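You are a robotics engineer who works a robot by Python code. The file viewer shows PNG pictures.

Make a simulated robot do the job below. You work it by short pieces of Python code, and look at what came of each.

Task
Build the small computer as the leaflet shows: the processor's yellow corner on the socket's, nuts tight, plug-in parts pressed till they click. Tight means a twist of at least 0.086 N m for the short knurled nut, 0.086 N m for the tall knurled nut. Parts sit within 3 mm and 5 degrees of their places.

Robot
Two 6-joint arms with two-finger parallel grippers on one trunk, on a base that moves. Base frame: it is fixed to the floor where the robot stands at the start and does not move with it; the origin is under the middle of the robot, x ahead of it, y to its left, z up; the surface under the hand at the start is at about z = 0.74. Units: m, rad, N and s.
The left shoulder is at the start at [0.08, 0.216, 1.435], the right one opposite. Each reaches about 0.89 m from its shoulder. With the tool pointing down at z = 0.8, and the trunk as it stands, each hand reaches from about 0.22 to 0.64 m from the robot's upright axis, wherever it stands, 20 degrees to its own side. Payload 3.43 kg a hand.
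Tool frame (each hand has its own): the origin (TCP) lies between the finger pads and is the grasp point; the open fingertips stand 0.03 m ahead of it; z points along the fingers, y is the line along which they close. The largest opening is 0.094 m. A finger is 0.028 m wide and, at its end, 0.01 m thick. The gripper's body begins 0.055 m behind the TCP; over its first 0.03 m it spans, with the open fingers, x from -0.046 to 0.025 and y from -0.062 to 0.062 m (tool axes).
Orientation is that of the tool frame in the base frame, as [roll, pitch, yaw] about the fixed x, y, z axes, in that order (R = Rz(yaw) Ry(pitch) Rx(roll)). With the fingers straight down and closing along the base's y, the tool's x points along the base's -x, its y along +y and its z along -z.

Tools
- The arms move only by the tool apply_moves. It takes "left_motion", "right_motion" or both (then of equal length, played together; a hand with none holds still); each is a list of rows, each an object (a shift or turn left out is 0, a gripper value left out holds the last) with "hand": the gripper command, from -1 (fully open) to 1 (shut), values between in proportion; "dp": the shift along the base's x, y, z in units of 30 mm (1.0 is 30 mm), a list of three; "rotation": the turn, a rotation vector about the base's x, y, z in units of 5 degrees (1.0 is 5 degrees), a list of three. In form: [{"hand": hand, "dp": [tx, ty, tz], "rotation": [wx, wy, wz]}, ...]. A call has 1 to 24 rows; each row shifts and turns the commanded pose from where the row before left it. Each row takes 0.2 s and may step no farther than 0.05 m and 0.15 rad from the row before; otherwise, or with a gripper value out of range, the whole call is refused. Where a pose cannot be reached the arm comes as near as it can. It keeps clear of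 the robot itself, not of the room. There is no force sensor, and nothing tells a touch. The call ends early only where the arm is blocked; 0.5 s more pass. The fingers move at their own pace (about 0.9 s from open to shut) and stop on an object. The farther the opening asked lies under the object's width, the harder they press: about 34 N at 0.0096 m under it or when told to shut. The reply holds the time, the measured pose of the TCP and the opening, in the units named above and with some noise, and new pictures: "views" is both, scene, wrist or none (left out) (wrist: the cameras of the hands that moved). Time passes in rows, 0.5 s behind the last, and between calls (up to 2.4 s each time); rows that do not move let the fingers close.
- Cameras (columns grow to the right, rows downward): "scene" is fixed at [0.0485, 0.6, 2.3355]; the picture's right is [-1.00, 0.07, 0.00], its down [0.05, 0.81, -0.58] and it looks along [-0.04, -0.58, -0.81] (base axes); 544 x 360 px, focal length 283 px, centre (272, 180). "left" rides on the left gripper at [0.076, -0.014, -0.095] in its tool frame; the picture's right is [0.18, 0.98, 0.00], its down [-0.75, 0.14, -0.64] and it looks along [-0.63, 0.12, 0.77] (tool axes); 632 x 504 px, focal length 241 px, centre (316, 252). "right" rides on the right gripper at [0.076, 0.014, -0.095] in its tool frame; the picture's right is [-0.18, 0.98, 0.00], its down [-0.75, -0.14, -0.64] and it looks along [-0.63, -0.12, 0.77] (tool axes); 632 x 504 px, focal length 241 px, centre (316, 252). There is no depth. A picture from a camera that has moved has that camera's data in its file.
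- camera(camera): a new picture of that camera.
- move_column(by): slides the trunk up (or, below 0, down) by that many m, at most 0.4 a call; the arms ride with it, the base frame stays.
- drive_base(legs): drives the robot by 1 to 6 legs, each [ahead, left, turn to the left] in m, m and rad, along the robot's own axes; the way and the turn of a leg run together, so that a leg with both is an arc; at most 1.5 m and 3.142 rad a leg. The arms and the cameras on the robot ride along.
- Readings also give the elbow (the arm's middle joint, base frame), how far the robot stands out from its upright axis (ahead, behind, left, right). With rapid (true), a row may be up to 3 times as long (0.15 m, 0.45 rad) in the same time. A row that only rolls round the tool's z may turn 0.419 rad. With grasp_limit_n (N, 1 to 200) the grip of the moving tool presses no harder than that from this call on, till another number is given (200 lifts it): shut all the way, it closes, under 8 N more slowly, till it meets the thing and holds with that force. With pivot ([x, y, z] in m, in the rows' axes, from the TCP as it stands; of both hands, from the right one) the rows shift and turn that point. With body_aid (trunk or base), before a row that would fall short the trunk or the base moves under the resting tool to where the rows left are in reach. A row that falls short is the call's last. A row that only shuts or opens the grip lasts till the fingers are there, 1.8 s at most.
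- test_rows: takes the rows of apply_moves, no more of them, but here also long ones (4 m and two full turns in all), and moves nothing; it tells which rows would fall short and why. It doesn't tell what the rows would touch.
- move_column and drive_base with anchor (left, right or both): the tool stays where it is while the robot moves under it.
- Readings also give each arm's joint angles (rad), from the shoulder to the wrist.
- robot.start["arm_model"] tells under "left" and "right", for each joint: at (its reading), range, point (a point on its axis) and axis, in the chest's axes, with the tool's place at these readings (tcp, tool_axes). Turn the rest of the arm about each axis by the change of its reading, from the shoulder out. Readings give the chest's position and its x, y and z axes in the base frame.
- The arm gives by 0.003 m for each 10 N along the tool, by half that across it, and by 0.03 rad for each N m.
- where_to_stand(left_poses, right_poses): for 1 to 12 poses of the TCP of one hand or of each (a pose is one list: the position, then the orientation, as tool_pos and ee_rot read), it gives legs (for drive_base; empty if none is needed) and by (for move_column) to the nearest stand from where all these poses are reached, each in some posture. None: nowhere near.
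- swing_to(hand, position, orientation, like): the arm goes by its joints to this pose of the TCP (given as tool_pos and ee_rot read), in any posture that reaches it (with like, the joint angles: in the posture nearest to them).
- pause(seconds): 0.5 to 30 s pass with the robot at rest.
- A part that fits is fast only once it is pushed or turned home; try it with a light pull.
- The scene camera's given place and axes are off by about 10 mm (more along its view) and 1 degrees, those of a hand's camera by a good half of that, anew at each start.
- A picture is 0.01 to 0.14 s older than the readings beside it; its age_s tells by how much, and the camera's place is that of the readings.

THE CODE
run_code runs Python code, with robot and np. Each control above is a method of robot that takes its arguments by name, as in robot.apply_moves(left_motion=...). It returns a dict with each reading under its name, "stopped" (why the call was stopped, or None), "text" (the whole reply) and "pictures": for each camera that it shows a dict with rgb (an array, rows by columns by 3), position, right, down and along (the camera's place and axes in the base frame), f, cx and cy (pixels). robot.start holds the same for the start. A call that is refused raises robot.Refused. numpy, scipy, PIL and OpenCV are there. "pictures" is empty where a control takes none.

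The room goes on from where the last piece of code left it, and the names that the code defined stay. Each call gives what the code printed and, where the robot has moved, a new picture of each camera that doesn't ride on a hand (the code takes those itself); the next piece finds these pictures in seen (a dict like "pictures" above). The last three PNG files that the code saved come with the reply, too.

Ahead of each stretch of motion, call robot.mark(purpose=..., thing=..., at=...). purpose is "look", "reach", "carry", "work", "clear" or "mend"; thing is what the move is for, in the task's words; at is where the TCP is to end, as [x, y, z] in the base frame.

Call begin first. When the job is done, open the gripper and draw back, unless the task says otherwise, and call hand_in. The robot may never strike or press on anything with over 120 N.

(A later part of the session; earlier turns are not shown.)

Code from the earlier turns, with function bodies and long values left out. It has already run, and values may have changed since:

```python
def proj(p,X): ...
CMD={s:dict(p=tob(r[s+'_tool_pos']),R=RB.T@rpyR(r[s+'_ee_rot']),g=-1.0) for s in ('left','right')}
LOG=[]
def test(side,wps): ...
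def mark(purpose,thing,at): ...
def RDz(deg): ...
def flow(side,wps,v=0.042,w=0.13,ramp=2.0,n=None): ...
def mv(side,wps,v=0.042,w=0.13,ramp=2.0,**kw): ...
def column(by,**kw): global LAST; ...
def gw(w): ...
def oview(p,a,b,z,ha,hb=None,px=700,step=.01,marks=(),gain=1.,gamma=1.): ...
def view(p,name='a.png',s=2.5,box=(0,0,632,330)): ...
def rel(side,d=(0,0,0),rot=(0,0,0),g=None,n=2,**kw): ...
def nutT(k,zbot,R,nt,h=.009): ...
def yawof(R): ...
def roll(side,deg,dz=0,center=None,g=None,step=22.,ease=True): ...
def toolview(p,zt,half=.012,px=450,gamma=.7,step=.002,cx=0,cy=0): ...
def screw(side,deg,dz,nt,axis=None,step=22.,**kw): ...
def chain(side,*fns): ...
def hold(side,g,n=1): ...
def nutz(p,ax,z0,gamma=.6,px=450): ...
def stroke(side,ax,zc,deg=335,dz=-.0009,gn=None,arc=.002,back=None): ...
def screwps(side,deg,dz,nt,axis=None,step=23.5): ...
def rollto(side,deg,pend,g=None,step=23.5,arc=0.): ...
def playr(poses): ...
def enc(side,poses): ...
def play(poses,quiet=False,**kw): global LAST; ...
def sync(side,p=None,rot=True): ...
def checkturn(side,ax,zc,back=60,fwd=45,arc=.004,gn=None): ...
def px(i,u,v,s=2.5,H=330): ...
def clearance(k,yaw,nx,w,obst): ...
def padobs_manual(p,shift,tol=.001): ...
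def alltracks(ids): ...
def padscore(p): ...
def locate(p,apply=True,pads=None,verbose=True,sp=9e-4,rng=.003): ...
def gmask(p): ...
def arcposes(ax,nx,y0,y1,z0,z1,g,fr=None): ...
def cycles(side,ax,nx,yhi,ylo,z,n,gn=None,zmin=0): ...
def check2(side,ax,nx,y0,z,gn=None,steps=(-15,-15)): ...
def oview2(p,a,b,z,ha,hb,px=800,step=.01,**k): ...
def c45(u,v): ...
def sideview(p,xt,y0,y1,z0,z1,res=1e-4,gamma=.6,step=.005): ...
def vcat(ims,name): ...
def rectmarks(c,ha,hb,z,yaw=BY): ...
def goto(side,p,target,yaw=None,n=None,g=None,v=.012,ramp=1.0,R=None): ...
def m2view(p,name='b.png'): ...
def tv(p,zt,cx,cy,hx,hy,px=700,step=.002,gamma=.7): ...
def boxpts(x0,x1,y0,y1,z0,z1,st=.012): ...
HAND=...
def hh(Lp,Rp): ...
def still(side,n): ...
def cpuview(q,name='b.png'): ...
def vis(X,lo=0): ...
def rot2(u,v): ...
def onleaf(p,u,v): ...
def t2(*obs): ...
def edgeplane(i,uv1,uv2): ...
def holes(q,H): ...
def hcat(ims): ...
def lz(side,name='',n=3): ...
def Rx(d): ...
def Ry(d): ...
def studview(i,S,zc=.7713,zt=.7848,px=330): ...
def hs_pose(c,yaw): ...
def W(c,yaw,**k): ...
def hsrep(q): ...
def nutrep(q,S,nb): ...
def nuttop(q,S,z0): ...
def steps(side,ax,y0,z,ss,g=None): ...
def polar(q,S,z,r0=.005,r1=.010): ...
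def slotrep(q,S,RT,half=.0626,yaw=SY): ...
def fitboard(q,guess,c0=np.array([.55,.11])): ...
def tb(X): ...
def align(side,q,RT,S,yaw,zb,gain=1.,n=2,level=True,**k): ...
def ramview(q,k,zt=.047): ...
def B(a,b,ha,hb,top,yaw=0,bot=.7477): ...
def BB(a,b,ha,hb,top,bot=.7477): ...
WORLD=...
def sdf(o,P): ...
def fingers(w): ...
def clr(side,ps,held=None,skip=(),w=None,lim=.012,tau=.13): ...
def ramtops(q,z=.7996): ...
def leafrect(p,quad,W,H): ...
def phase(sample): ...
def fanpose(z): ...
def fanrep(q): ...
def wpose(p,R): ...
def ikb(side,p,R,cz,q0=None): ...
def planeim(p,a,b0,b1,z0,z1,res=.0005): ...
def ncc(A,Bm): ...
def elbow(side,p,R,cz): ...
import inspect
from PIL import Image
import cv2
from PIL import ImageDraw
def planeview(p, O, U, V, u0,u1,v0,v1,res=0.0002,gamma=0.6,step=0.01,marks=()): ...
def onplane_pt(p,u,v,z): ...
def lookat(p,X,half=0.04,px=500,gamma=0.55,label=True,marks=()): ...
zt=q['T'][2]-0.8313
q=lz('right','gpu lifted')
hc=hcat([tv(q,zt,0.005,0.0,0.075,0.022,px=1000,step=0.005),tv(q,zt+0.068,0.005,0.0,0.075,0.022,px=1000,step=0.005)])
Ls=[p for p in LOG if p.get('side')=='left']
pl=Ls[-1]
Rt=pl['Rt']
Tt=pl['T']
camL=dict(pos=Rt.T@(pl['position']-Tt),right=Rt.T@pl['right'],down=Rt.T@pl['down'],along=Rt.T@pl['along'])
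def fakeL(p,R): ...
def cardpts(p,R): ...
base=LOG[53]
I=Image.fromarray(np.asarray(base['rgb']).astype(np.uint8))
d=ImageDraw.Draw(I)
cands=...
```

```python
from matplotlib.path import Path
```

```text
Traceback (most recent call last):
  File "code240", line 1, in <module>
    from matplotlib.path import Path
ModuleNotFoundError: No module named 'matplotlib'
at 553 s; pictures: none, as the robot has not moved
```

```python
mask=np.zeros((1008,1264),np.uint8)
cv2.fillPoly(mask,[np.array([(0,0),(1264,0),(1120,175),(1150,205),(1020,397),(905,390),(850,560),(775,640),(690,640),(560,610),(470,600),(340,330),(243,317),(128,145)],np.int32)],1)
dist=cv2.distanceTransform(1-mask,cv2.DIST_L2,3)
def free(uv):
    u,v=(631-uv[0])*2,(503-uv[1])*2
    if not(10<u<1254 and 10<v<998): return -1
    return min(dist[int(v),int(u)],1264-u)/2
out=[]
Rr=RDz(-92)
for la in (0.62,0.65,0.68):
  for lb in (0.30,0.33):
    for lz_ in (0.90,0.92,0.94):
      for ly in (-10,0,9):
        f=fakeL(np.array([la,lb,lz_]),RDz(ly))
        for ra in (0.74,0.77,0.80):
          for rb in (0.10,0.125):
            for rz in (0.94,0.96,0.98):
              X=cardpts(np.array([ra,rb,rz]),Rr)[-2:]
              uv=proj(f,X); fr=min(free(uv[0]),free(uv[1]))
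              if fr<14: continue
              r=X-f['position']; hid=11.5*(-r[:,2]/r[:,0]); dd=np.linalg.norm(r,axis=1)
              out.append((round(float(((15-hid)/dd).min()),1),np.round(hid,1).tolist(),np.round(dd*1000).tolist(),round(fr),(la,lb,lz_,ly),(ra,rb,rz)))
out.sort(key=lambda o:-o[0])
for o in out[:15]: print(o)
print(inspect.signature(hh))
```

```text
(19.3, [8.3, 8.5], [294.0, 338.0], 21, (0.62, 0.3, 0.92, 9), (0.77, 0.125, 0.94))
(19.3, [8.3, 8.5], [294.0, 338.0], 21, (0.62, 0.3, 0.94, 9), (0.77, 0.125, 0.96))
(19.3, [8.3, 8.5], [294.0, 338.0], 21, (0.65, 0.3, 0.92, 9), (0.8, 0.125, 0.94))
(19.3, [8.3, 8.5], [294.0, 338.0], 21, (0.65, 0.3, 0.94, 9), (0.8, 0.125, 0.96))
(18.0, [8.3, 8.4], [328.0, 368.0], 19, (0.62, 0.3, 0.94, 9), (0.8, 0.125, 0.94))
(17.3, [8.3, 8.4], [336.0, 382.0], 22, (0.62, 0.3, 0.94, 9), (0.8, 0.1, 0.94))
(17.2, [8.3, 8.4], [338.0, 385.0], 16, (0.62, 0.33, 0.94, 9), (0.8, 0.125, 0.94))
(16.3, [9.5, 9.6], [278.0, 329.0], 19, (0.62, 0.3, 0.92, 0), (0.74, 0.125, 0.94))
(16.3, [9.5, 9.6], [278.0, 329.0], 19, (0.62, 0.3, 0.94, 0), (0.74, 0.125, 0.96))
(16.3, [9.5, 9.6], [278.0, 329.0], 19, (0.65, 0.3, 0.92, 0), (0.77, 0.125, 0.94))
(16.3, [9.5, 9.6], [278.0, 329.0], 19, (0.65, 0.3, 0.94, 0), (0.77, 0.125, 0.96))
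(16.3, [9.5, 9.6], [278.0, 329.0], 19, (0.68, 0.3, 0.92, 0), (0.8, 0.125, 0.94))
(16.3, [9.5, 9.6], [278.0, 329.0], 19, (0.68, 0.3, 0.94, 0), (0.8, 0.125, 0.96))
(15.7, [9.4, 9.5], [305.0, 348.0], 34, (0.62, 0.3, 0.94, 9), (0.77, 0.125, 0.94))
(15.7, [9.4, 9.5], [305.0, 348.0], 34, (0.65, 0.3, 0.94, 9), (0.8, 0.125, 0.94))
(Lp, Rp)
at 553 s; pictures: none, as the robot has not moved
```

```python
def P(p,R,g): return dict(p=np.array(p,float),R=R,g=g)
gL=gw(0.054)
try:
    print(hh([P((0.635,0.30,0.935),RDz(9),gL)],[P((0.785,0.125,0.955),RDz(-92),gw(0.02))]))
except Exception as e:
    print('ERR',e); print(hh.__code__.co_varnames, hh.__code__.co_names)
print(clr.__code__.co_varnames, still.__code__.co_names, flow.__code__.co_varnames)
ps=flow('left',[dict(p=np.array([0.8,0.41,0.81]),R=RDz(80))])
print(type(ps),len(ps),ps[0])
```

```text
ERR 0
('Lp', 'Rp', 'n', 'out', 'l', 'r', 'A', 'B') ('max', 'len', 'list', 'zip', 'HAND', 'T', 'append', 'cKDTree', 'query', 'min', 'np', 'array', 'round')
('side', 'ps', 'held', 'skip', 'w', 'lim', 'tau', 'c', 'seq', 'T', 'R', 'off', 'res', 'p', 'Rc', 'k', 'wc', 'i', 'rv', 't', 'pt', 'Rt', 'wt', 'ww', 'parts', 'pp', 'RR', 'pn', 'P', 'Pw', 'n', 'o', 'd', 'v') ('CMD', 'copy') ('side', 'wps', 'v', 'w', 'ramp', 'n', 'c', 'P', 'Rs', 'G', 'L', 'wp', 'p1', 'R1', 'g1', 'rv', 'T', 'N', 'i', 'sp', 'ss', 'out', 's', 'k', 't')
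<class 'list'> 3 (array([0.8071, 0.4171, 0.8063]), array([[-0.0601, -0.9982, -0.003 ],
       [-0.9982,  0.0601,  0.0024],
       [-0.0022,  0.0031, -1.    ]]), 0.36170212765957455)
at 553 s; pictures: none, as the robot has not moved
```

```python
def PP(p,R,g): return (np.array(p,float),R,g)
Lp=[PP((0.635,0.30,0.935),RDz(9),gL)]
for rp in [(0.785,0.125,0.955),(0.72,0.12,0.95),(0.66,0.118,0.945),(0.6,0.118,0.94),(0.531,0.118,0.935),(0.531,0.118,0.86)]:
    print(rp,hh(Lp,[PP(rp,RDz(-92),gw(0.02))]), hh([PP((0.635,0.33,0.935),RDz(9),gL)],[PP(rp,RDz(-92),gw(0.02))]))
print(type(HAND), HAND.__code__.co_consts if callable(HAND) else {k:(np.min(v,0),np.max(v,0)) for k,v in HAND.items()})
```

```text
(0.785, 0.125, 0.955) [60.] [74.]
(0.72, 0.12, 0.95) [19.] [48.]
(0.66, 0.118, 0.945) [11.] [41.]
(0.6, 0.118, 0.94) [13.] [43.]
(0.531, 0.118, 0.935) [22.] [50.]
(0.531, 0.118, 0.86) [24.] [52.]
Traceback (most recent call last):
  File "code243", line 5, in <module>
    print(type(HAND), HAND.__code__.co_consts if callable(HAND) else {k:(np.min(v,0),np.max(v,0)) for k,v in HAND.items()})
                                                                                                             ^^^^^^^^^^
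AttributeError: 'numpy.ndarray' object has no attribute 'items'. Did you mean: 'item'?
at 553 s; pictures: none, as the robot has not moved
```

```python
for ly in (0,3,6,9):
    f=fakeL(np.array([0.62,0.33,0.935]),RDz(ly)); X=cardpts(np.array([0.785,0.12,0.955]),Rr)[-2:]
    uv=proj(f,X); r=X-f['position']; print(ly,np.round(uv).tolist(),free(uv[0]),free(uv[1]),11.5*(-r[:,2]/r[:,0]),np.linalg.norm(r,axis=1))
column(0.27)
print(CMD['left']['p'],CMD['right']['p'])
wR=[dict(p=np.array([0.83,0.08,1.06]),R=Ry(-0.8)@RDz(-91.6)),dict(p=np.array([0.785,0.12,0.957]),R=RDz(-92.25))]
wL=[dict(p=np.array([0.73,0.38,0.985]),R=RDz(55),g=gw(0.042)),dict(p=np.array([0.62,0.33,0.935]),R=RDz(4),g=gL)]
print(test('right',wR)); print(test('left',wL))
```

```text
0 [[141.0, 304.0], [35.0, 291.0]] 0.955 36.3283028115045 [7.7136 7.8265] [0.3256 0.3787]
3 [[130.0, 298.0], [18.0, 281.0]] 6.2075 18.922949437622606 [7.7417 7.8554] [0.3233 0.3757]
6 [[119.0, 292.0], [-0.0, 269.0]] 12.558949 -1 [7.7763 7.891 ] [0.3209 0.3726]
9 [[108.0, 285.0], [-20.0, 257.0]] 24.008406 -1 [7.8176 7.9336] [0.3184 0.3694]
left t 557.3 cmd [0.8099 0.4199 1.0749] is-cmd mm [0.6 1.6 0.3] rot err deg [-0.03 -0.16 -0.44] w 0.0302 q [0.248, 0.799, 0.0, 1.161, -0.003, -1.96, 1.269] chest z 1.4208
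right t 557.3 cmd [0.8793 0.0324 1.1624] is-cmd mm [-1.9  0.7 -1.2] rot err deg [ 0.11  0.08 -0.27] w 0.0198 q [-0.291, 1.114, 0.0, 0.803, -0.01, -1.89, 1.906] chest z 1.4208
[0.8099 0.4199 1.0749] [0.8793 0.0324 1.1624]
every row is in reach
None
every row is in reach
None
at 557 s; pictures: scene
```

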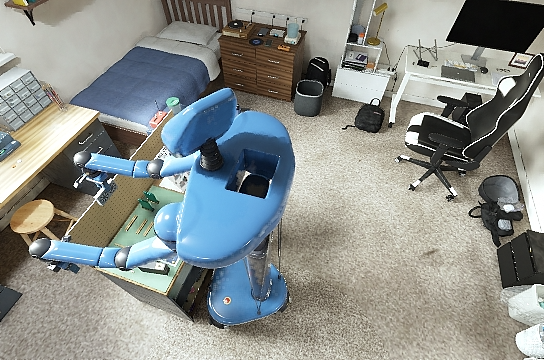

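```python
f=fakeL(np.array([0.62,0.33,0.944]),RDz(2)); X=cardpts(np.array([0.785,0.12,0.955]),Rr)[-2:]
uv=proj(f,X); r=X-f['position']; print(np.round(uv).tolist(),free(uv[0]),free(uv[1]),11.5*(-r[:,2]/r[:,0]))
wR[-1]['p']=np.array([0.786,0.12,0.956]); wL[-1]=dict(p=np.array([0.62,0.33,0.944]),R=RDz(2),g=gL)
pL=flow('left',wL); pR=flow('right',wR,n=len(pL))
print(len(pL),len(pR),hh(pL,pR))
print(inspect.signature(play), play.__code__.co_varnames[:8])
```

```text
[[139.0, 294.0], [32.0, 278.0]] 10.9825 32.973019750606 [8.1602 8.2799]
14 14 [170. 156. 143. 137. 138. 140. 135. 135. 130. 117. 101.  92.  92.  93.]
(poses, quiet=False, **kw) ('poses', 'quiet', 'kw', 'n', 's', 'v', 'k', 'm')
at 557 s; pictures: none, as the robot has not moved
```

```python
mark('carry','graphics card',[0.786,0.12,0.956])
play({'left':pL,'right':pR})
ql=lz('left','tab view',n=6)
qr=lz('right','gpu mid carry',n=3)
view(ql,'a.png',s=2.2,box=(0,0,632,400))
```

```text
left t 561.2 cmd [0.62   0.33   0.9441] is-cmd mm [-0.5  2.   0.1] rot err deg [-0.3   0.1  -0.04] w 0.0542 q [0.164, 0.119, 0.0, 1.834, 0.005, -1.957, -0.159] chest z 1.4208
right t 561.2 cmd [0.7861 0.12   0.956 ] is-cmd mm [-1.7  1.1 -0.1] rot err deg [ 0.02 -0.24 -0.18] w 0.0198 q [-0.476, 0.82, 0.0, 0.742, -0.002, -1.557, 2.121] chest z 1.4208
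shot 217 left tab view
locate: too few pads 3
   located [619.93 331.7  943.99] cmd [620.  330.  944.1] dz -0.1 tilt [-0.002  -0.0053] yaw 1.95 w 0.0542
shot 218 right gpu mid carry
   located [784.38 121.95 955.53] cmd [786.1 120.  956. ] dz -0.5 tilt [0.0041 0.0007] yaw -92.46 w 0.0198
at 561 s; pictures: scene, a.png
```

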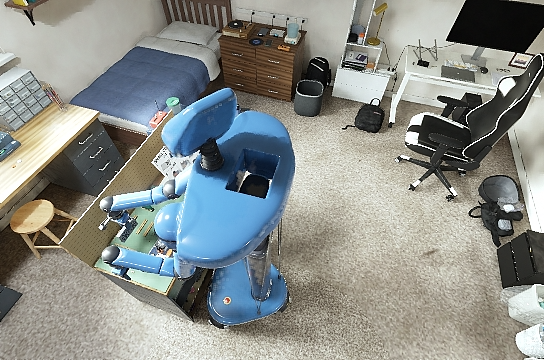

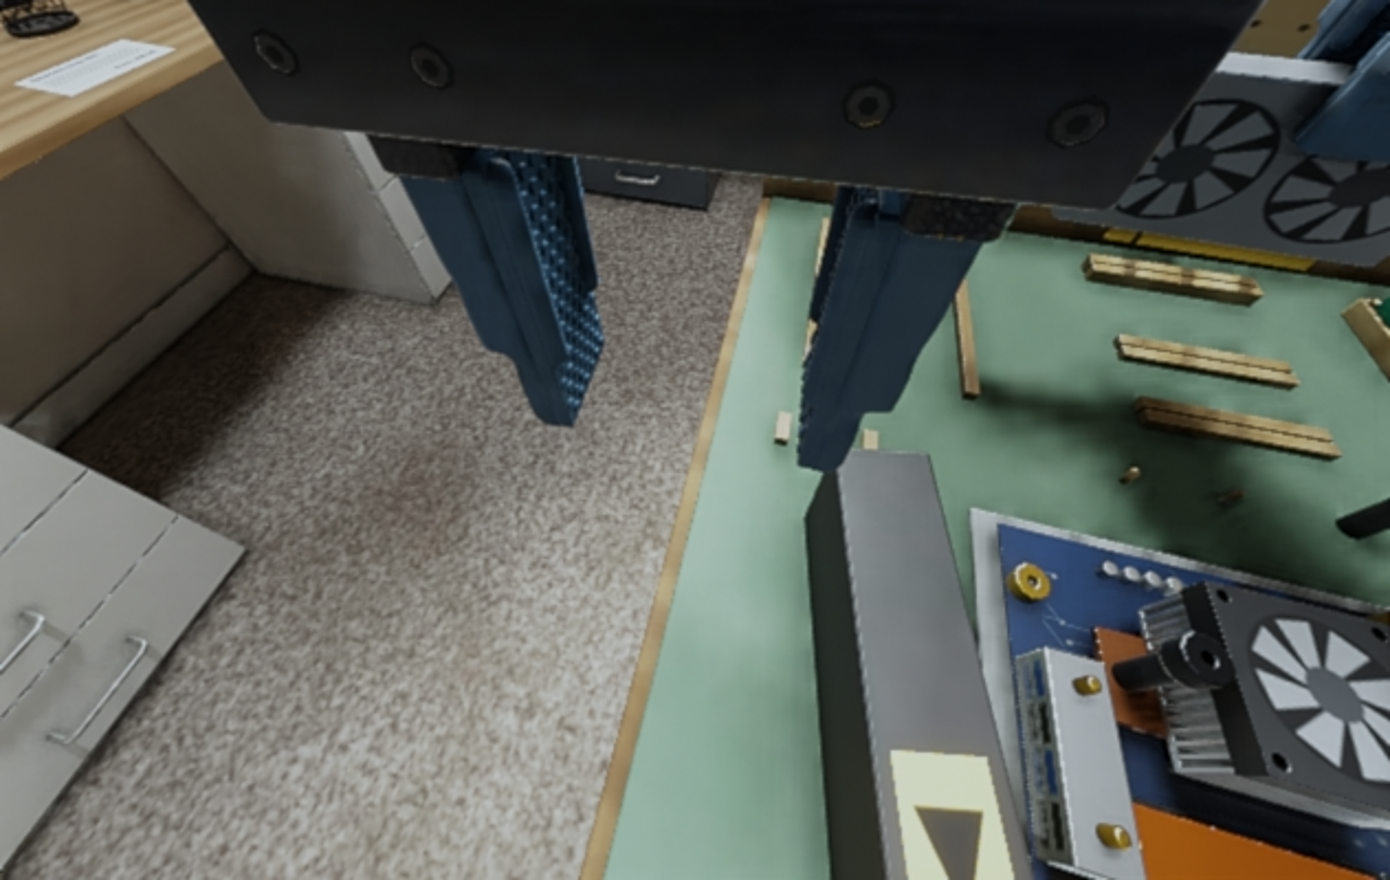

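```python
T_,R_=qr['T'],qr['Rt']
def cardplane(p,y,T_,R_,res=0.00011):
    return planeview(p,T_+y*R_[:,1],R_[:,0],-R_[:,2],0.085,-0.07,-0.105,-0.005,res=res,gamma=0.6,step=0.005)
vcat([cardplane(ql,-0.0098,T_,R_)],'a.png')
I=planeview(ql,T_+0.0017*R_[:,1],R_[:,0],-R_[:,2],0.085,-0.07,-0.105,-0.07,res=0.00011,gamma=0.6,step=0.005)
vcat([I],'b.png')
```

```text
at 561 s; pictures: a.png, b.png
```

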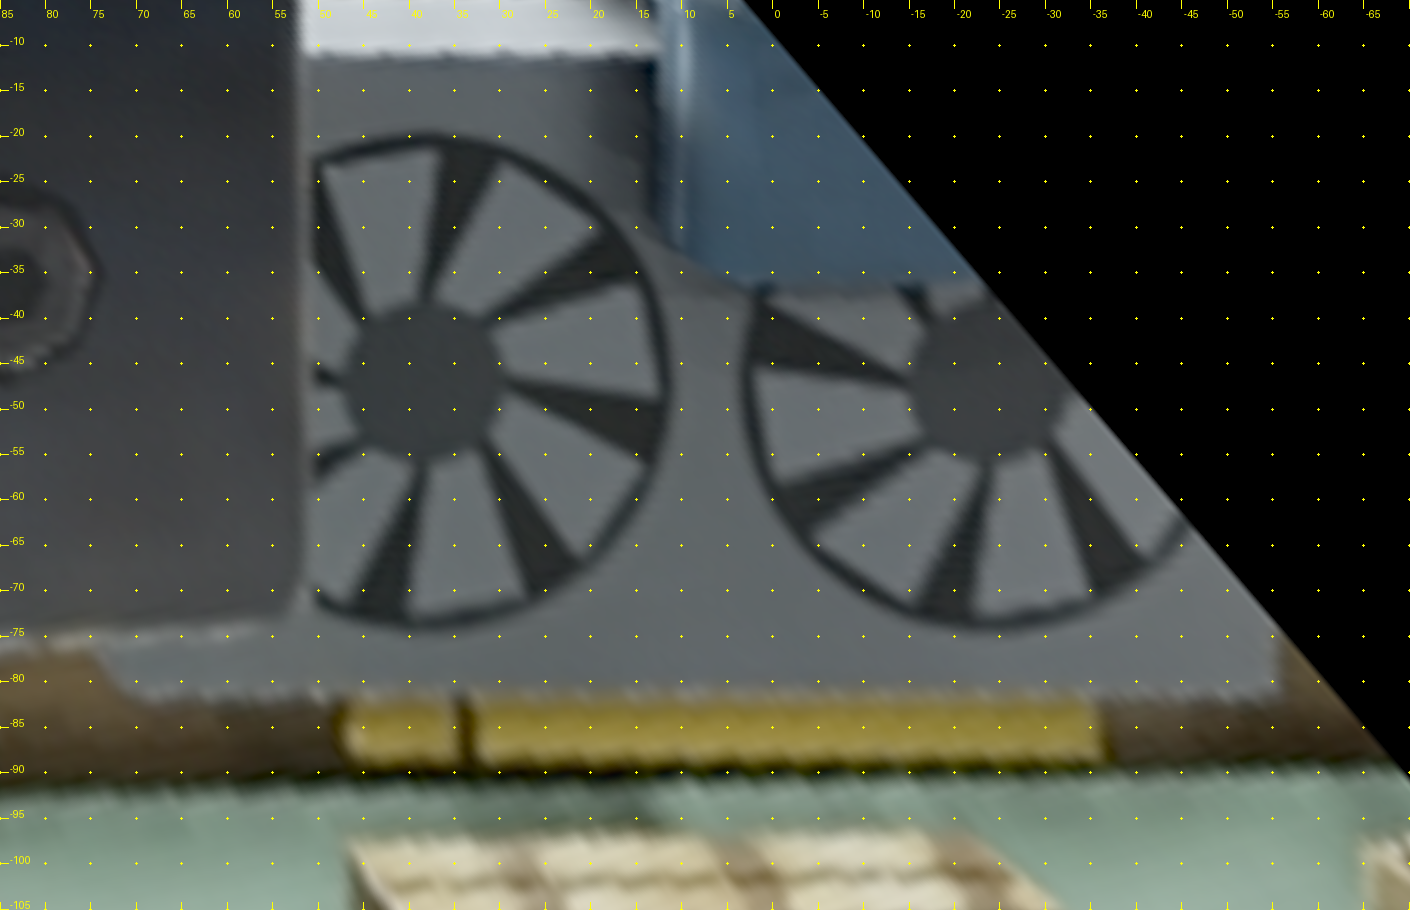

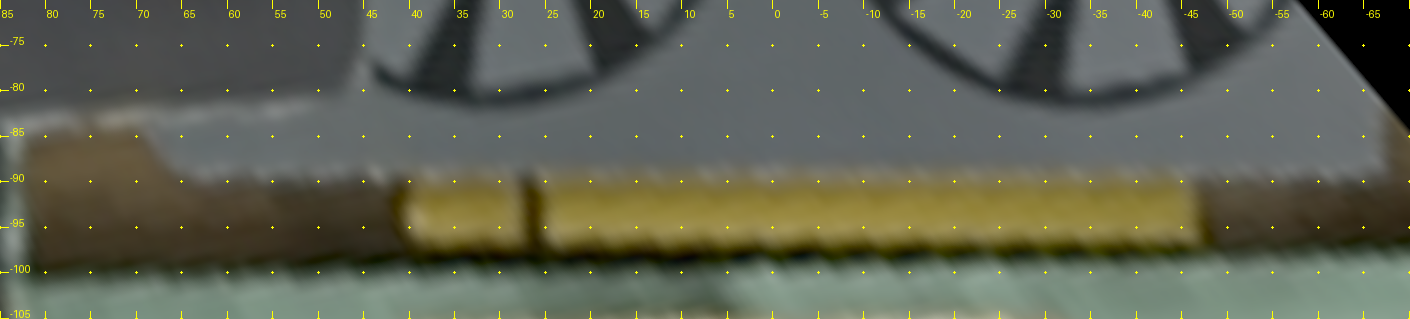

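```python
c=tb([0.5267,0.118]); print(c)
for bb in (0.072,0.118,0.165):
    print(bb,'old',vis(np.array([0.5267,bb,0.773]),0)[:10]); print('  new',vis(np.r_[tb([0.5267,bb])[:2],0.773],179)[:8])
```

```text
[0.5317 0.1174]
0.072 old [(98, 'l', 121), (99, 'l', 121), (100, 'l', 121), (101, 'l', 121), (117, 'r', 121), (118, 'r', 121), (122, 'r', 121), (123, 'r', 121), (124, 'r', 121), (97, 'l', 122)]
  new [(186, 'r', 137), (187, 'r', 137), (185, 'r', 141), (183, 'r', 143), (184, 'r', 143), (182, 'r', 148), (196, 'r', 151), (197, 'r', 151)]
0.118 old [(17, 'l', 124), (132, 'r', 131), (48, 'l', 132), (16, 'l', 134), (15, 'l', 138), (41, 'l', 138), (131, 'r', 142), (186, 'r', 142), (187, 'r', 142), (40, 'l', 146)]
  new [(186, 'r', 143), (187, 'r', 143), (185, 'r', 147), (183, 'r', 149), (184, 'r', 149), (182, 'r', 154), (181, 'r', 159), (196, 'r', 160)]
0.165 old [(17, 'l', 114), (16, 'l', 124), (48, 'l', 128), (15, 'l', 129), (41, 'l', 129), (50, 'l', 129), (45, 'l', 131), (42, 'l', 132), (43, 'l', 132), (44, 'l', 132)]
  new [(186, 'r', 163), (187, 'r', 163), (185, 'r', 166), (183, 'r', 168), (184, 'r', 168), (182, 'r', 172), (181, 'r', 178), (196, 'r', 182)]
at 561 s; pictures: none, as the robot has not moved
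```

```python
ims=[oview(LOG[i],0.527,0.118,0.773,0.009,0.06,px=1500,step=0.005,gamma=1.3) for i in (17,48,132,129,131,122)]
vcat(ims,'a.png')
ims=[oview(LOG[i],0.532,0.118,0.773,0.009,0.06,px=1500,step=0.005,gamma=1.3) for i in (186,181,196,200,203)]
vcat(ims,'b.png')
for i in (17,48,132,129,131,122,186,181,196,200,203): print(i,np.round(LOG[i]['position']*1000,1))
```

```text
17 [512.3 166.7 886.1]
48 [575.1 154.2 891. ]
132 [516.8 132.  903.6]
129 [517.  132.8 929. ]
131 [516.8 132.3 914. ]
122 [537.8  44.1 890.9]
186 [504.7  76.  907.7]
181 [500.1  75.5 923.7]
196 [511.4  62.  922.5]
200 [511.6  62.  922.5]
203 [634.3 186.6 951.3]
at 561 s; pictures: a.png, b.png
```

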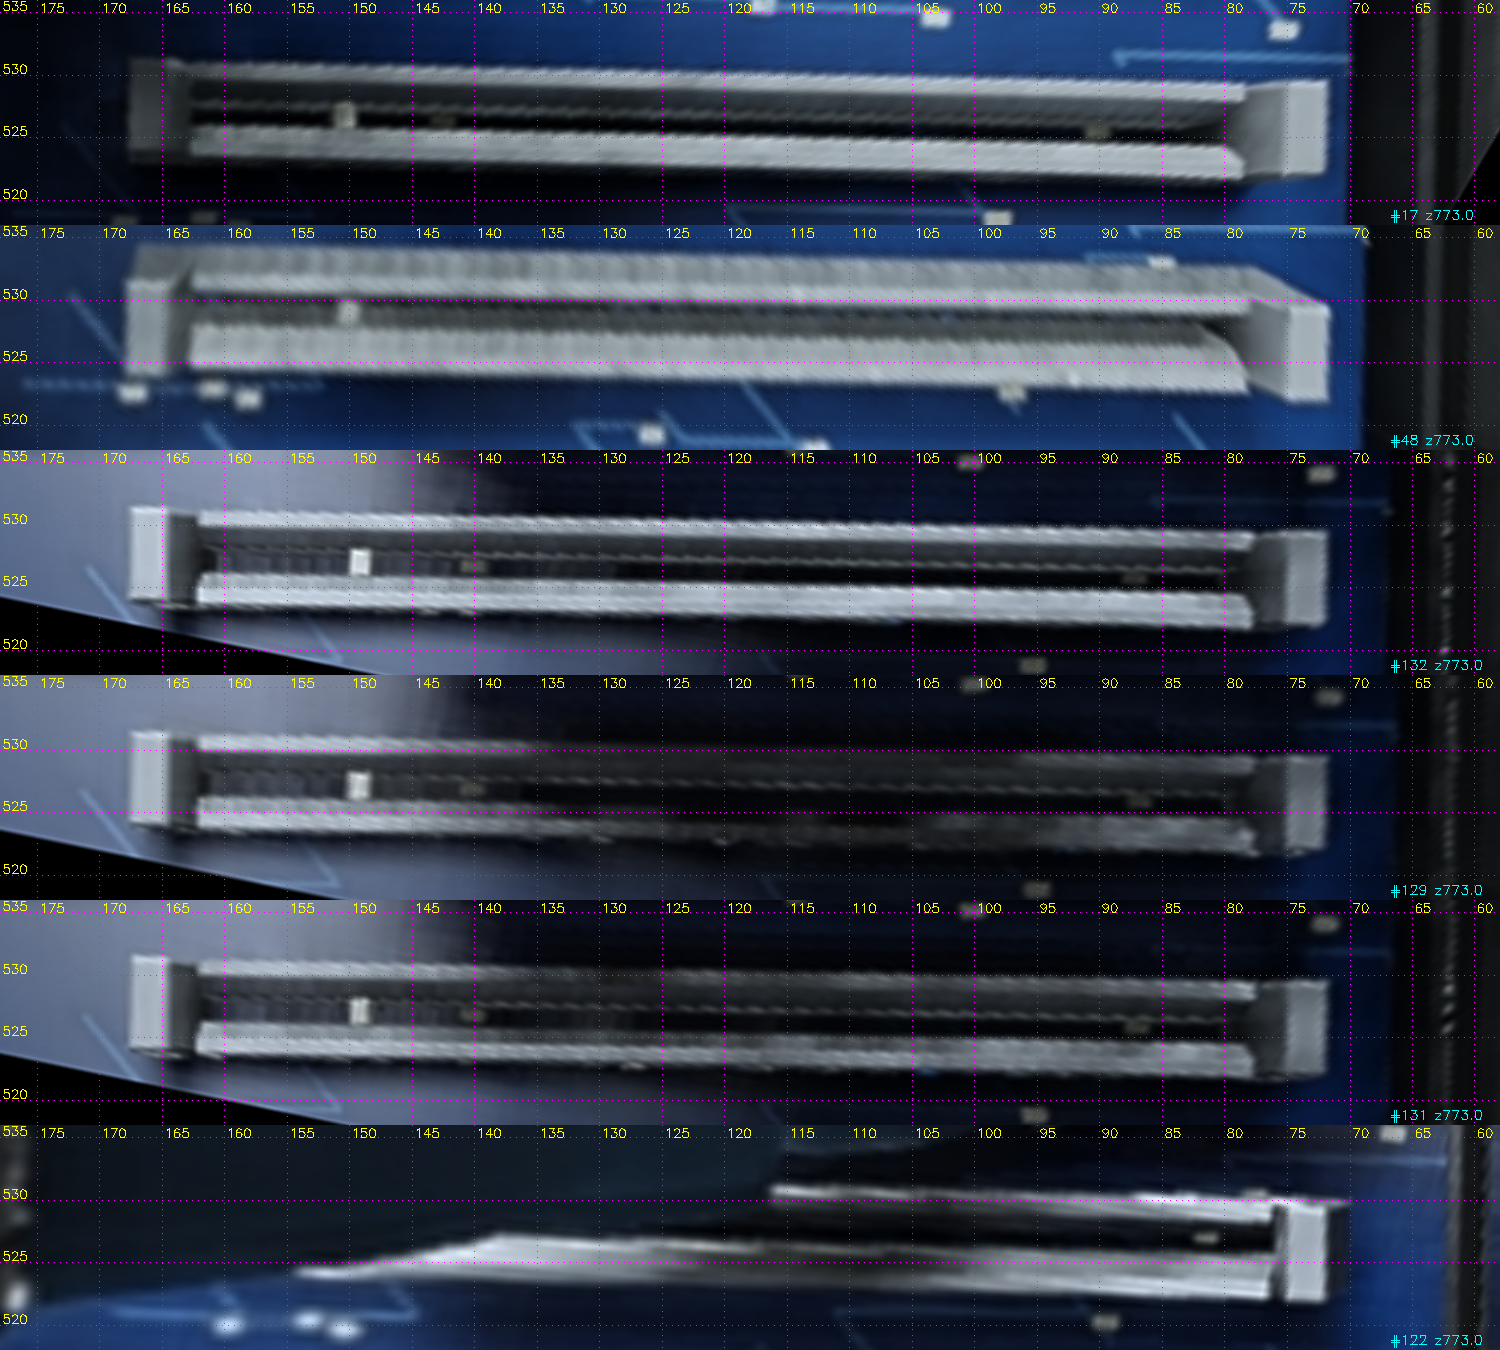

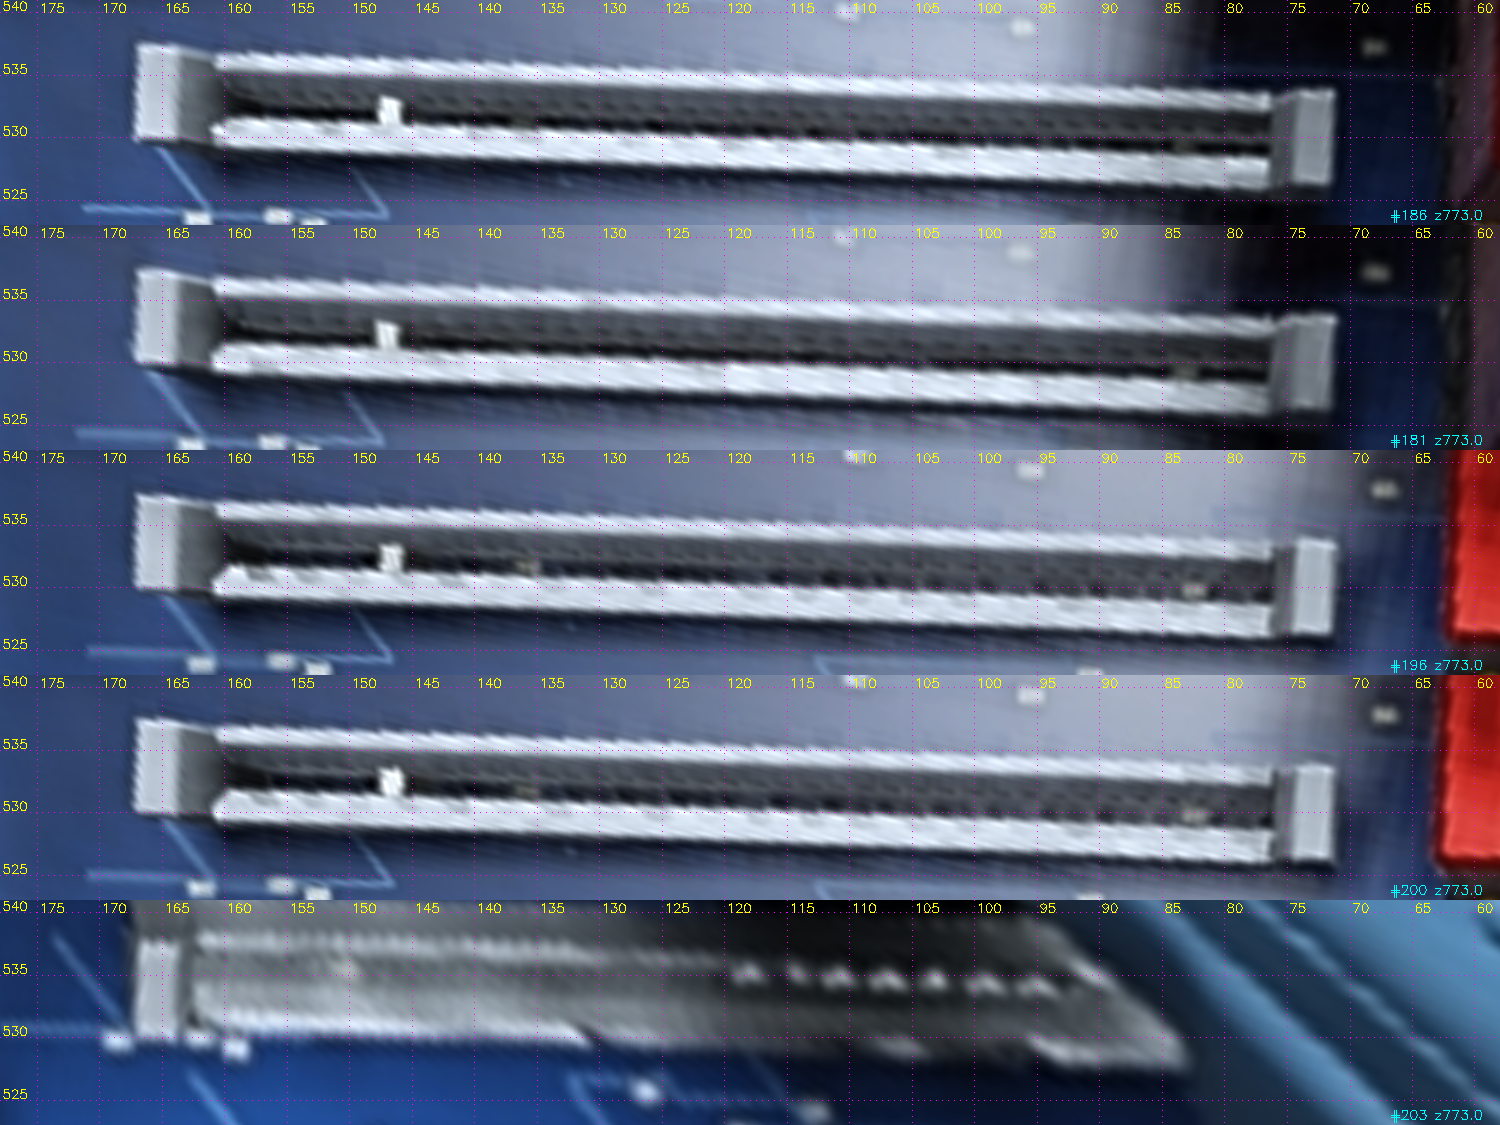

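```python
SG=np.array([0.5318,0.1191]); RTG=np.array([[0.040,0.0023,0.095],[-0.0444,0.0023,0.095]])
heldG=np.vstack([boxpts(-0.0553,0.0723,-0.01,0.01,0.0114,0.0815,st=0.006),boxpts(-0.0457,0.0412,0.0015,0.0031,0.08,0.095,st=0.004)])
RG=RDz(-92.22)
tcp=np.r_[SG,0]-RG@np.array([-0.0022,0.0023,0]); tcp[2]=0.892; print(tcp)
wR=[dict(p=np.array([0.60,0.118,0.942]),R=RG),dict(p=np.array([0.545,0.120,0.927]),R=RG),dict(p=tcp+[0.0008,-0.0008,0],R=RG)]
print(test('right',wR))
pR=flow('right',wR,v=0.035)
print(clr('right',pR,held=heldG,lim=0.02))
print(hh(still('left',len(pR)),pR))
```

```text
[0.5296 0.1214 0.892 ]
every row is in reach
None
clearance: {('fan', 'held'): (np.float64(19.9), 8), ('ram1', 'held'): (np.float64(10.0), 10), ('port', 'held'): (np.float64(18.4), 10), ('ram2', 'held'): (np.float64(19.9), 10)} rows 10
None
[83. 61. 45. 44. 43. 44. 44. 45. 48. 49.]
at 561 s; pictures: scene
```

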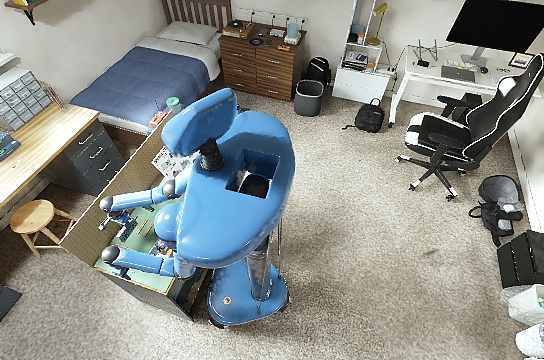

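```python
mark('carry','graphics card',[0.5296,0.1214,0.86])
play({'right':pR})
q=lz('right','gpu hover',n=4)
def tabrep(q):
    X=RTG@q['Rt'].T+q['T']
    c=X.mean(0); d=X[0]-X[1]
    u=np.array([np.sin(np.radians(2.22)),np.cos(np.radians(2.22))]); nrm=np.array([u[1],-u[0]])
    print('tab: across %.2f / %.2f  along %.2f  z %.2f / %.2f'%((X[0,:2]-SG)@nrm*1000,(X[1,:2]-SG)@nrm*1000,(c[:2]-SG)@u*1000,X[0,2]*1000,X[1,2]*1000))
    return X
tabrep(q)
view(q,'a.png',s=2.2,box=(0,0,632,330))
vcat([hcat([tv(q,zt,0.005,0.0,0.075,0.022,px=900,step=0.005),tv(q,0.0813,0.005,0.0,0.075,0.022,px=900,step=0.005)])],'b.png')
```

```text
right t 563.4 cmd [0.5305 0.1205 0.8921] is-cmd mm [-1.6  0.4 -1. ] rot err deg [-0.06 -0.17 -0.22] w 0.0198 q [-0.787, 0.134, 0.0, 1.644, -0.003, -1.777, 2.431] chest z 1.4208
shot 219 right gpu hover
   located [529.39 121.29 890.59] cmd [530.5 120.5 892.1] dz -1.5 tilt [ 0.003  -0.0002] yaw -92.45 w 0.0198
tab: across 0.25 / -0.08  along -0.12  z 795.59 / 795.60
at 563 s; pictures: scene, a.png, b.png
```

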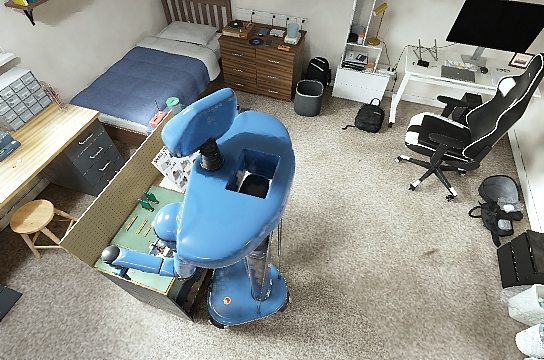

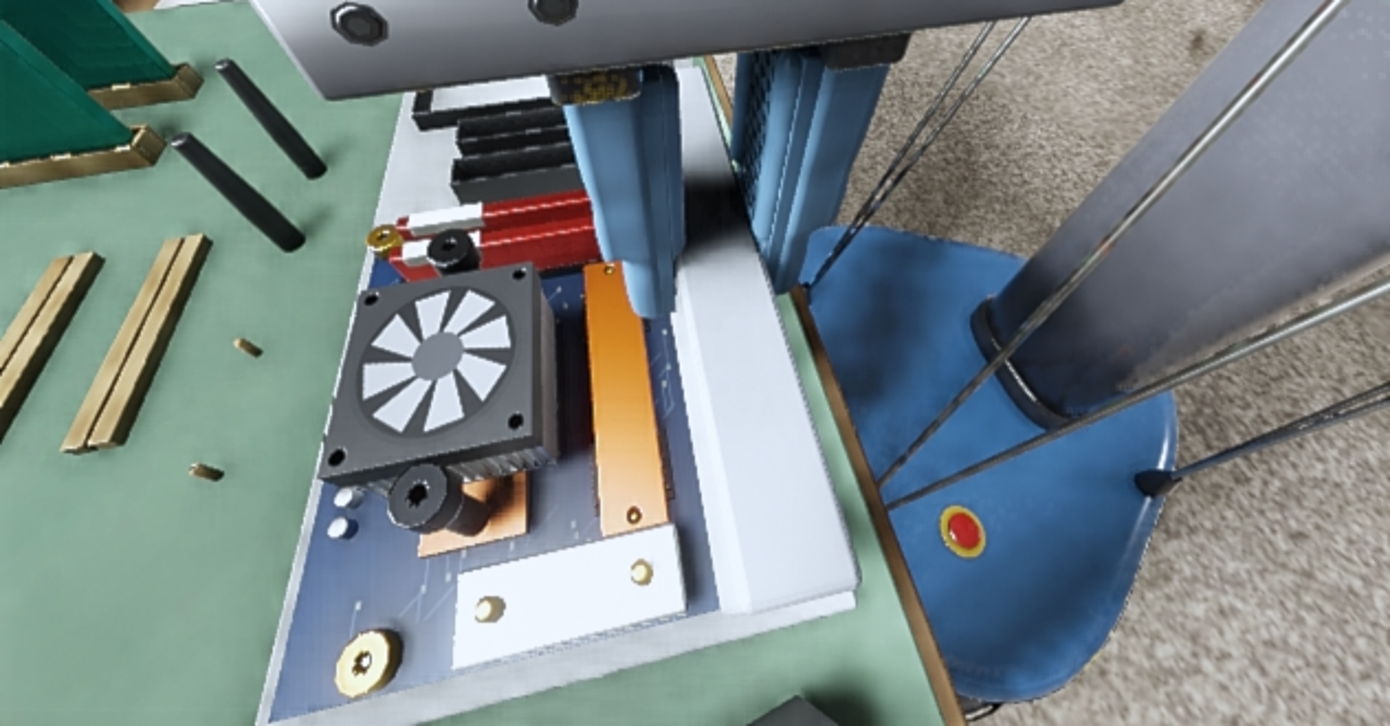

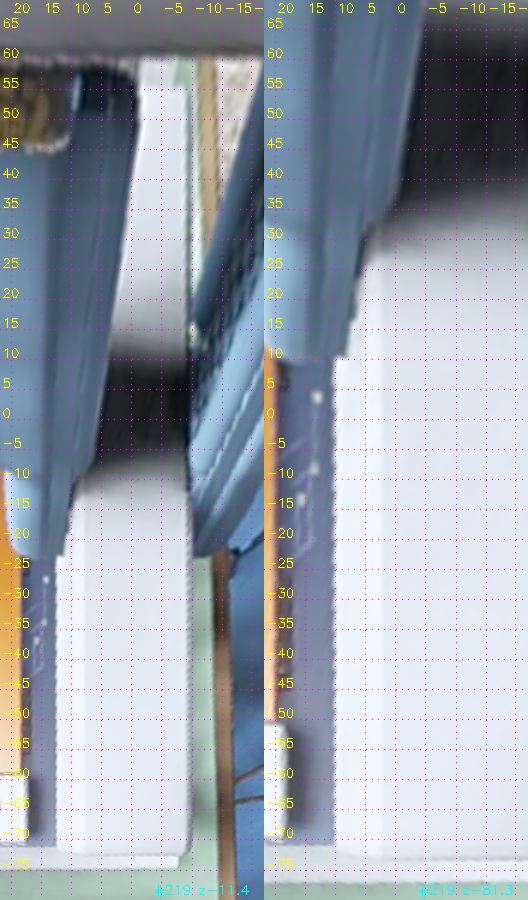

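```python
rel('right',(0,0,-21.5),rot=(0,0,0.15),n=4)
q=lz('right','gpu mouth',n=3); X=tabrep(q)
```

```text
right t 564.6 cmd [0.5305 0.1205 0.8705] is-cmd mm [-1.9  1.7 -0.5] rot err deg [ 0.02 -0.22 -0.36] w 0.0198 q [-0.789, 0.131, 0.0, 1.585, -0.002, -1.712, 2.433] chest z 1.4202
shot 220 right gpu mouth
   located [528.99 121.8  870.12] cmd [530.5 120.5 870.5] dz -0.4 tilt [0.0035 0.0006] yaw -92.45 w 0.0198
tab: across -0.12 / -0.46  along 0.45  z 775.16 / 775.10
at 565 s; pictures: scene
```

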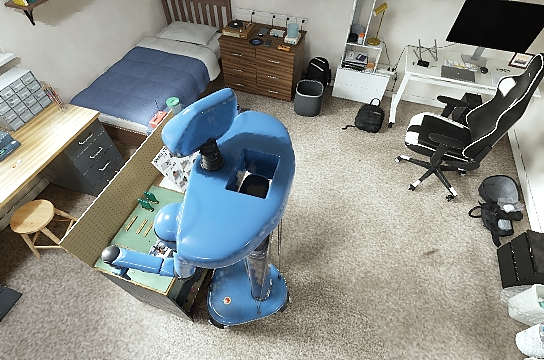

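```python
mark('work','graphics card',[0.5296,0.1214,0.8595])
rel('right',(0.3,-0.3,-5.5),n=3)
q=lz('right','gpu in 1',n=3); X=tabrep(q)
def cardstate(qs,name='b.png'):
    vcat([hcat([tv(q,zt,0.005,0.0,0.075,0.022,px=900,step=0.005) for q in qs])],name)
cardstate([LOG[220],q])
```

```text
right t 565.6 cmd [0.5309 0.1204 0.8651] is-cmd mm [-2.   2.1  1.2] rot err deg [ 0.07 -0.34 -0.36] w 0.0198 q [-0.789, 0.131, 0.0, 1.573, -0.003, -1.698, 2.433] chest z 1.4203
shot 221 right gpu in 1
   located [528.96 121.33 866.13] cmd [530.9 120.4 865.1] dz 1.0 tilt [0.0062 0.0009] yaw -92.44 w 0.0198
tab: across 0.12 / -0.21  along 0.02  z 771.20 / 771.10
at 566 s; pictures: scene, b.png
```

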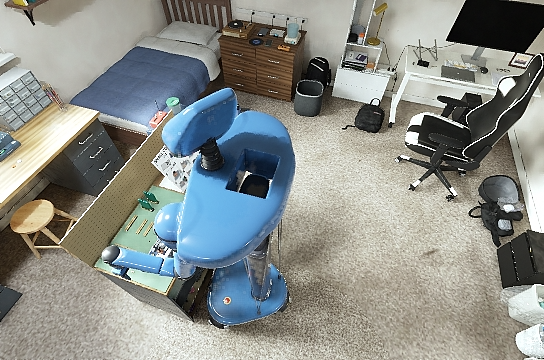

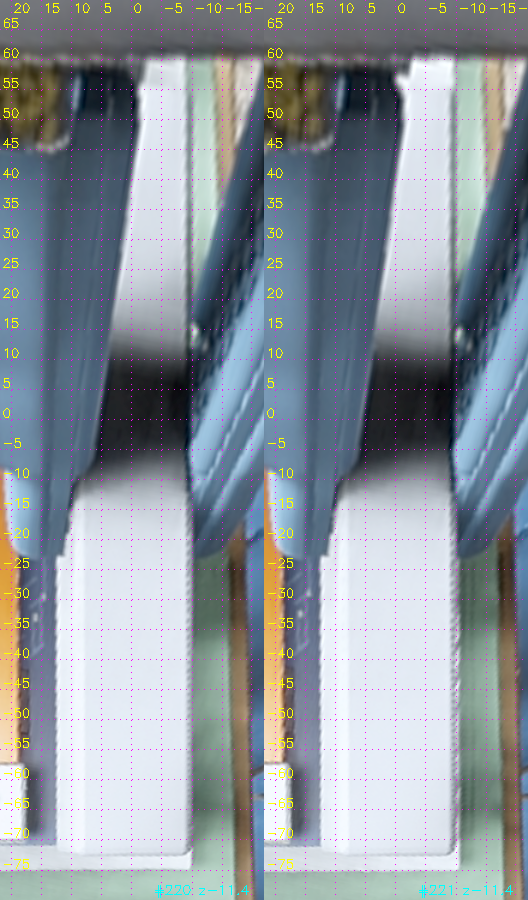

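```python
rel('right',(0,0,-3.5),n=2)
q=lz('right','gpu in 2',n=3); X=tabrep(q)
cardstate([LOG[220],q])
```

```text
right t 566.2 cmd [0.5309 0.1204 0.8615] is-cmd mm [-3.2  1.2  2.1] rot err deg [ 0.16 -0.44 -0.3 ] w 0.0198 q [-0.789, 0.129, 0.0, 1.566, -0.003, -1.689, 2.431] chest z 1.4205
shot 222 right gpu in 2
   located [528.86 121.12 863.94] cmd [530.9 120.4 861.5] dz 2.4 tilt [0.0079 0.0025] yaw -92.44 w 0.0198
tab: across 0.18 / -0.15  along -0.03  z 769.08 / 768.84
at 566 s; pictures: scene, b.png
```

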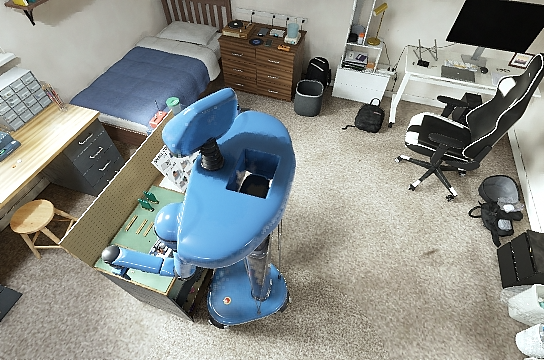

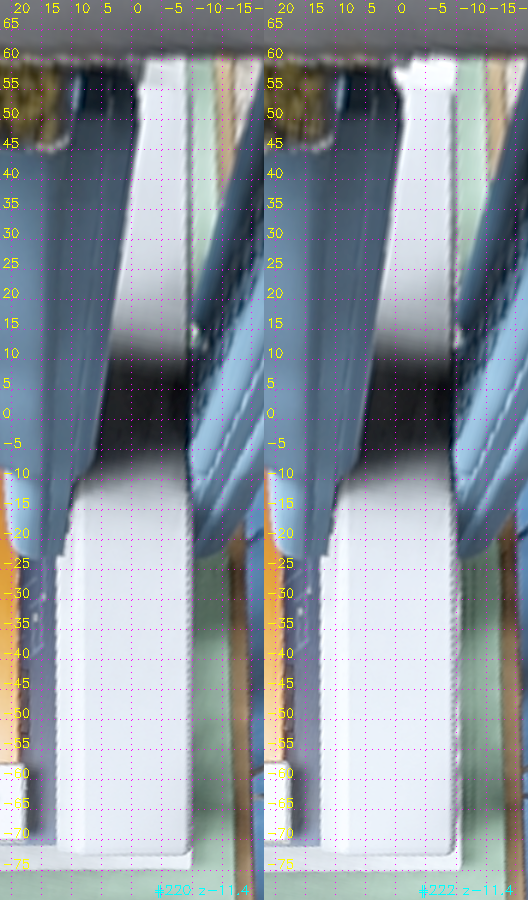

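```python
rel('right',(0.6,0,-4.0),rot=(-0.08,0.15,0),n=2)
q=lz('right','gpu in 3',n=3); X=tabrep(q)
cardstate([LOG[220],q])
```

```text
right t 566.8 cmd [0.5316 0.1203 0.8576] is-cmd mm [-3.2  0.7  5.3] rot err deg [ 0.15 -0.42 -0.33] w 0.0198 q [-0.787, 0.133, 0.0, 1.557, -0.002, -1.686, 2.429] chest z 1.4204
shot 223 right gpu in 3
   located [529.15 121.26 862.7 ] cmd [531.6 120.3 857.6] dz 5.1 tilt [0.005  0.0022] yaw -92.44 w 0.0198
tab: across 0.18 / -0.15  along 0.07  z 767.81 / 767.60
at 567 s; pictures: scene, b.png
```

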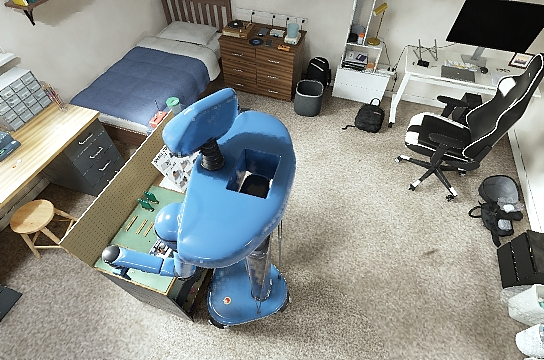

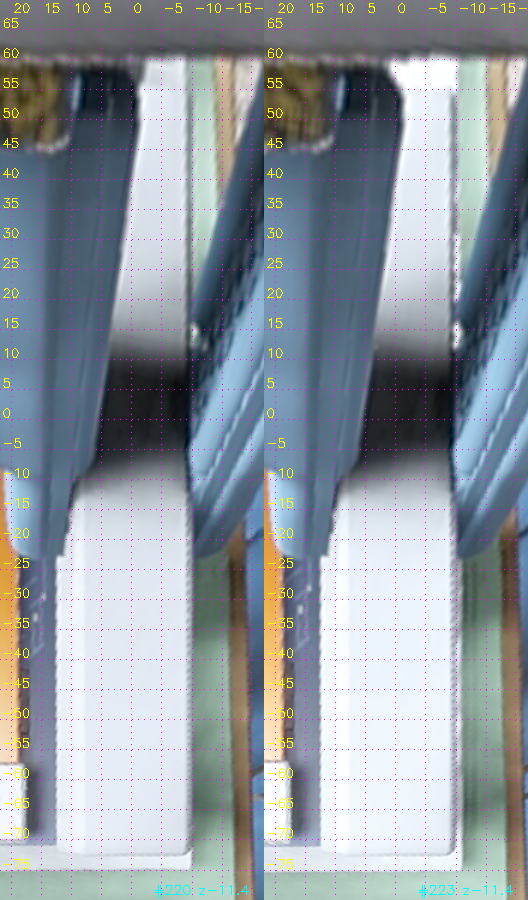

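```python
rel('right',(0.4,0,-3.5),n=2)
q=lz('right','gpu in 4',n=3); X=tabrep(q)
cardstate([LOG[220],q])
```

```text
right t 567.5 cmd [0.5319 0.1204 0.854 ] is-cmd mm [-2.7  1.   4.7] rot err deg [ 0.1  -0.32 -0.38] w 0.0198 q [-0.785, 0.134, 0.0, 1.545, -0.002, -1.677, 2.429] chest z 1.4199
shot 224 right gpu in 4
   located [529.32 121.29 858.67] cmd [531.9 120.4 854. ] dz 4.6 tilt [0.0041 0.001 ] yaw -92.48 w 0.0198
tab: across 0.30 / -0.09  along -0.00  z 763.72 / 763.62
at 568 s; pictures: scene, b.png
```

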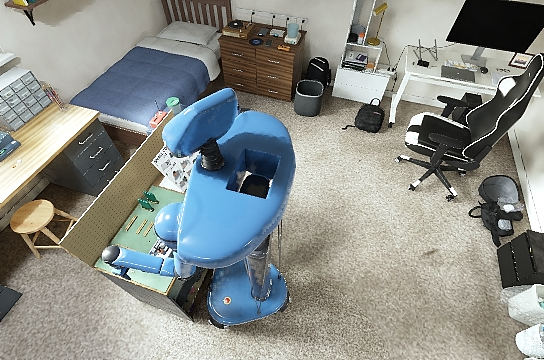

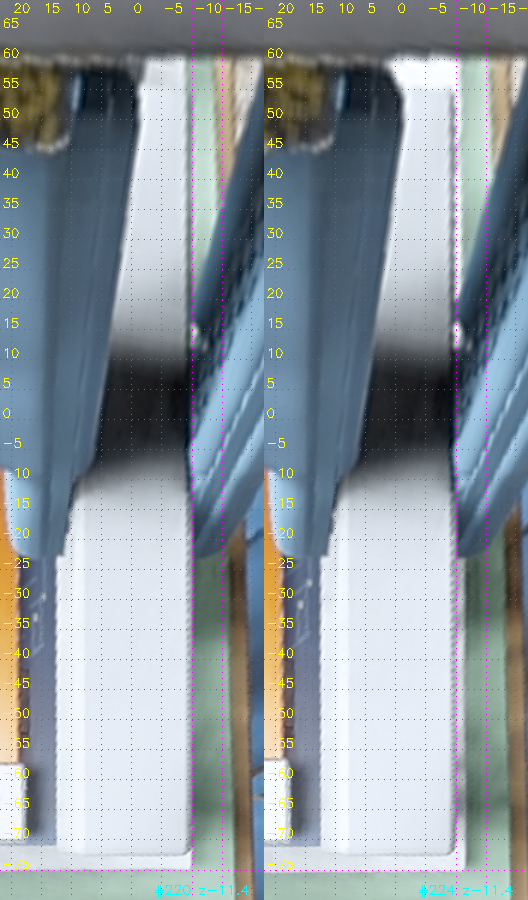

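```python
rel('right',(0.2,0,-3.0),n=2)
q=lz('right','gpu in 5',n=3); X=tabrep(q)
cardstate([LOG[220],q])
```

```text
right t 568.1 cmd [0.5321 0.1205 0.851 ] is-cmd mm [-3.3  1.4  7.9] rot err deg [ 0.03 -0.17 -0.41] w 0.0198 q [-0.785, 0.138, 0.0, 1.538, 0.0, -1.676, 2.429] chest z 1.4204
shot 225 right gpu in 5
   located [529.52 121.45 858.8 ] cmd [532.1 120.5 851. ] dz 7.8 tilt [0.0022 0.0001] yaw -92.49 w 0.0198
tab: across 0.33 / -0.07  along 0.07  z 763.82 / 763.80
at 568 s; pictures: scene, b.png
```

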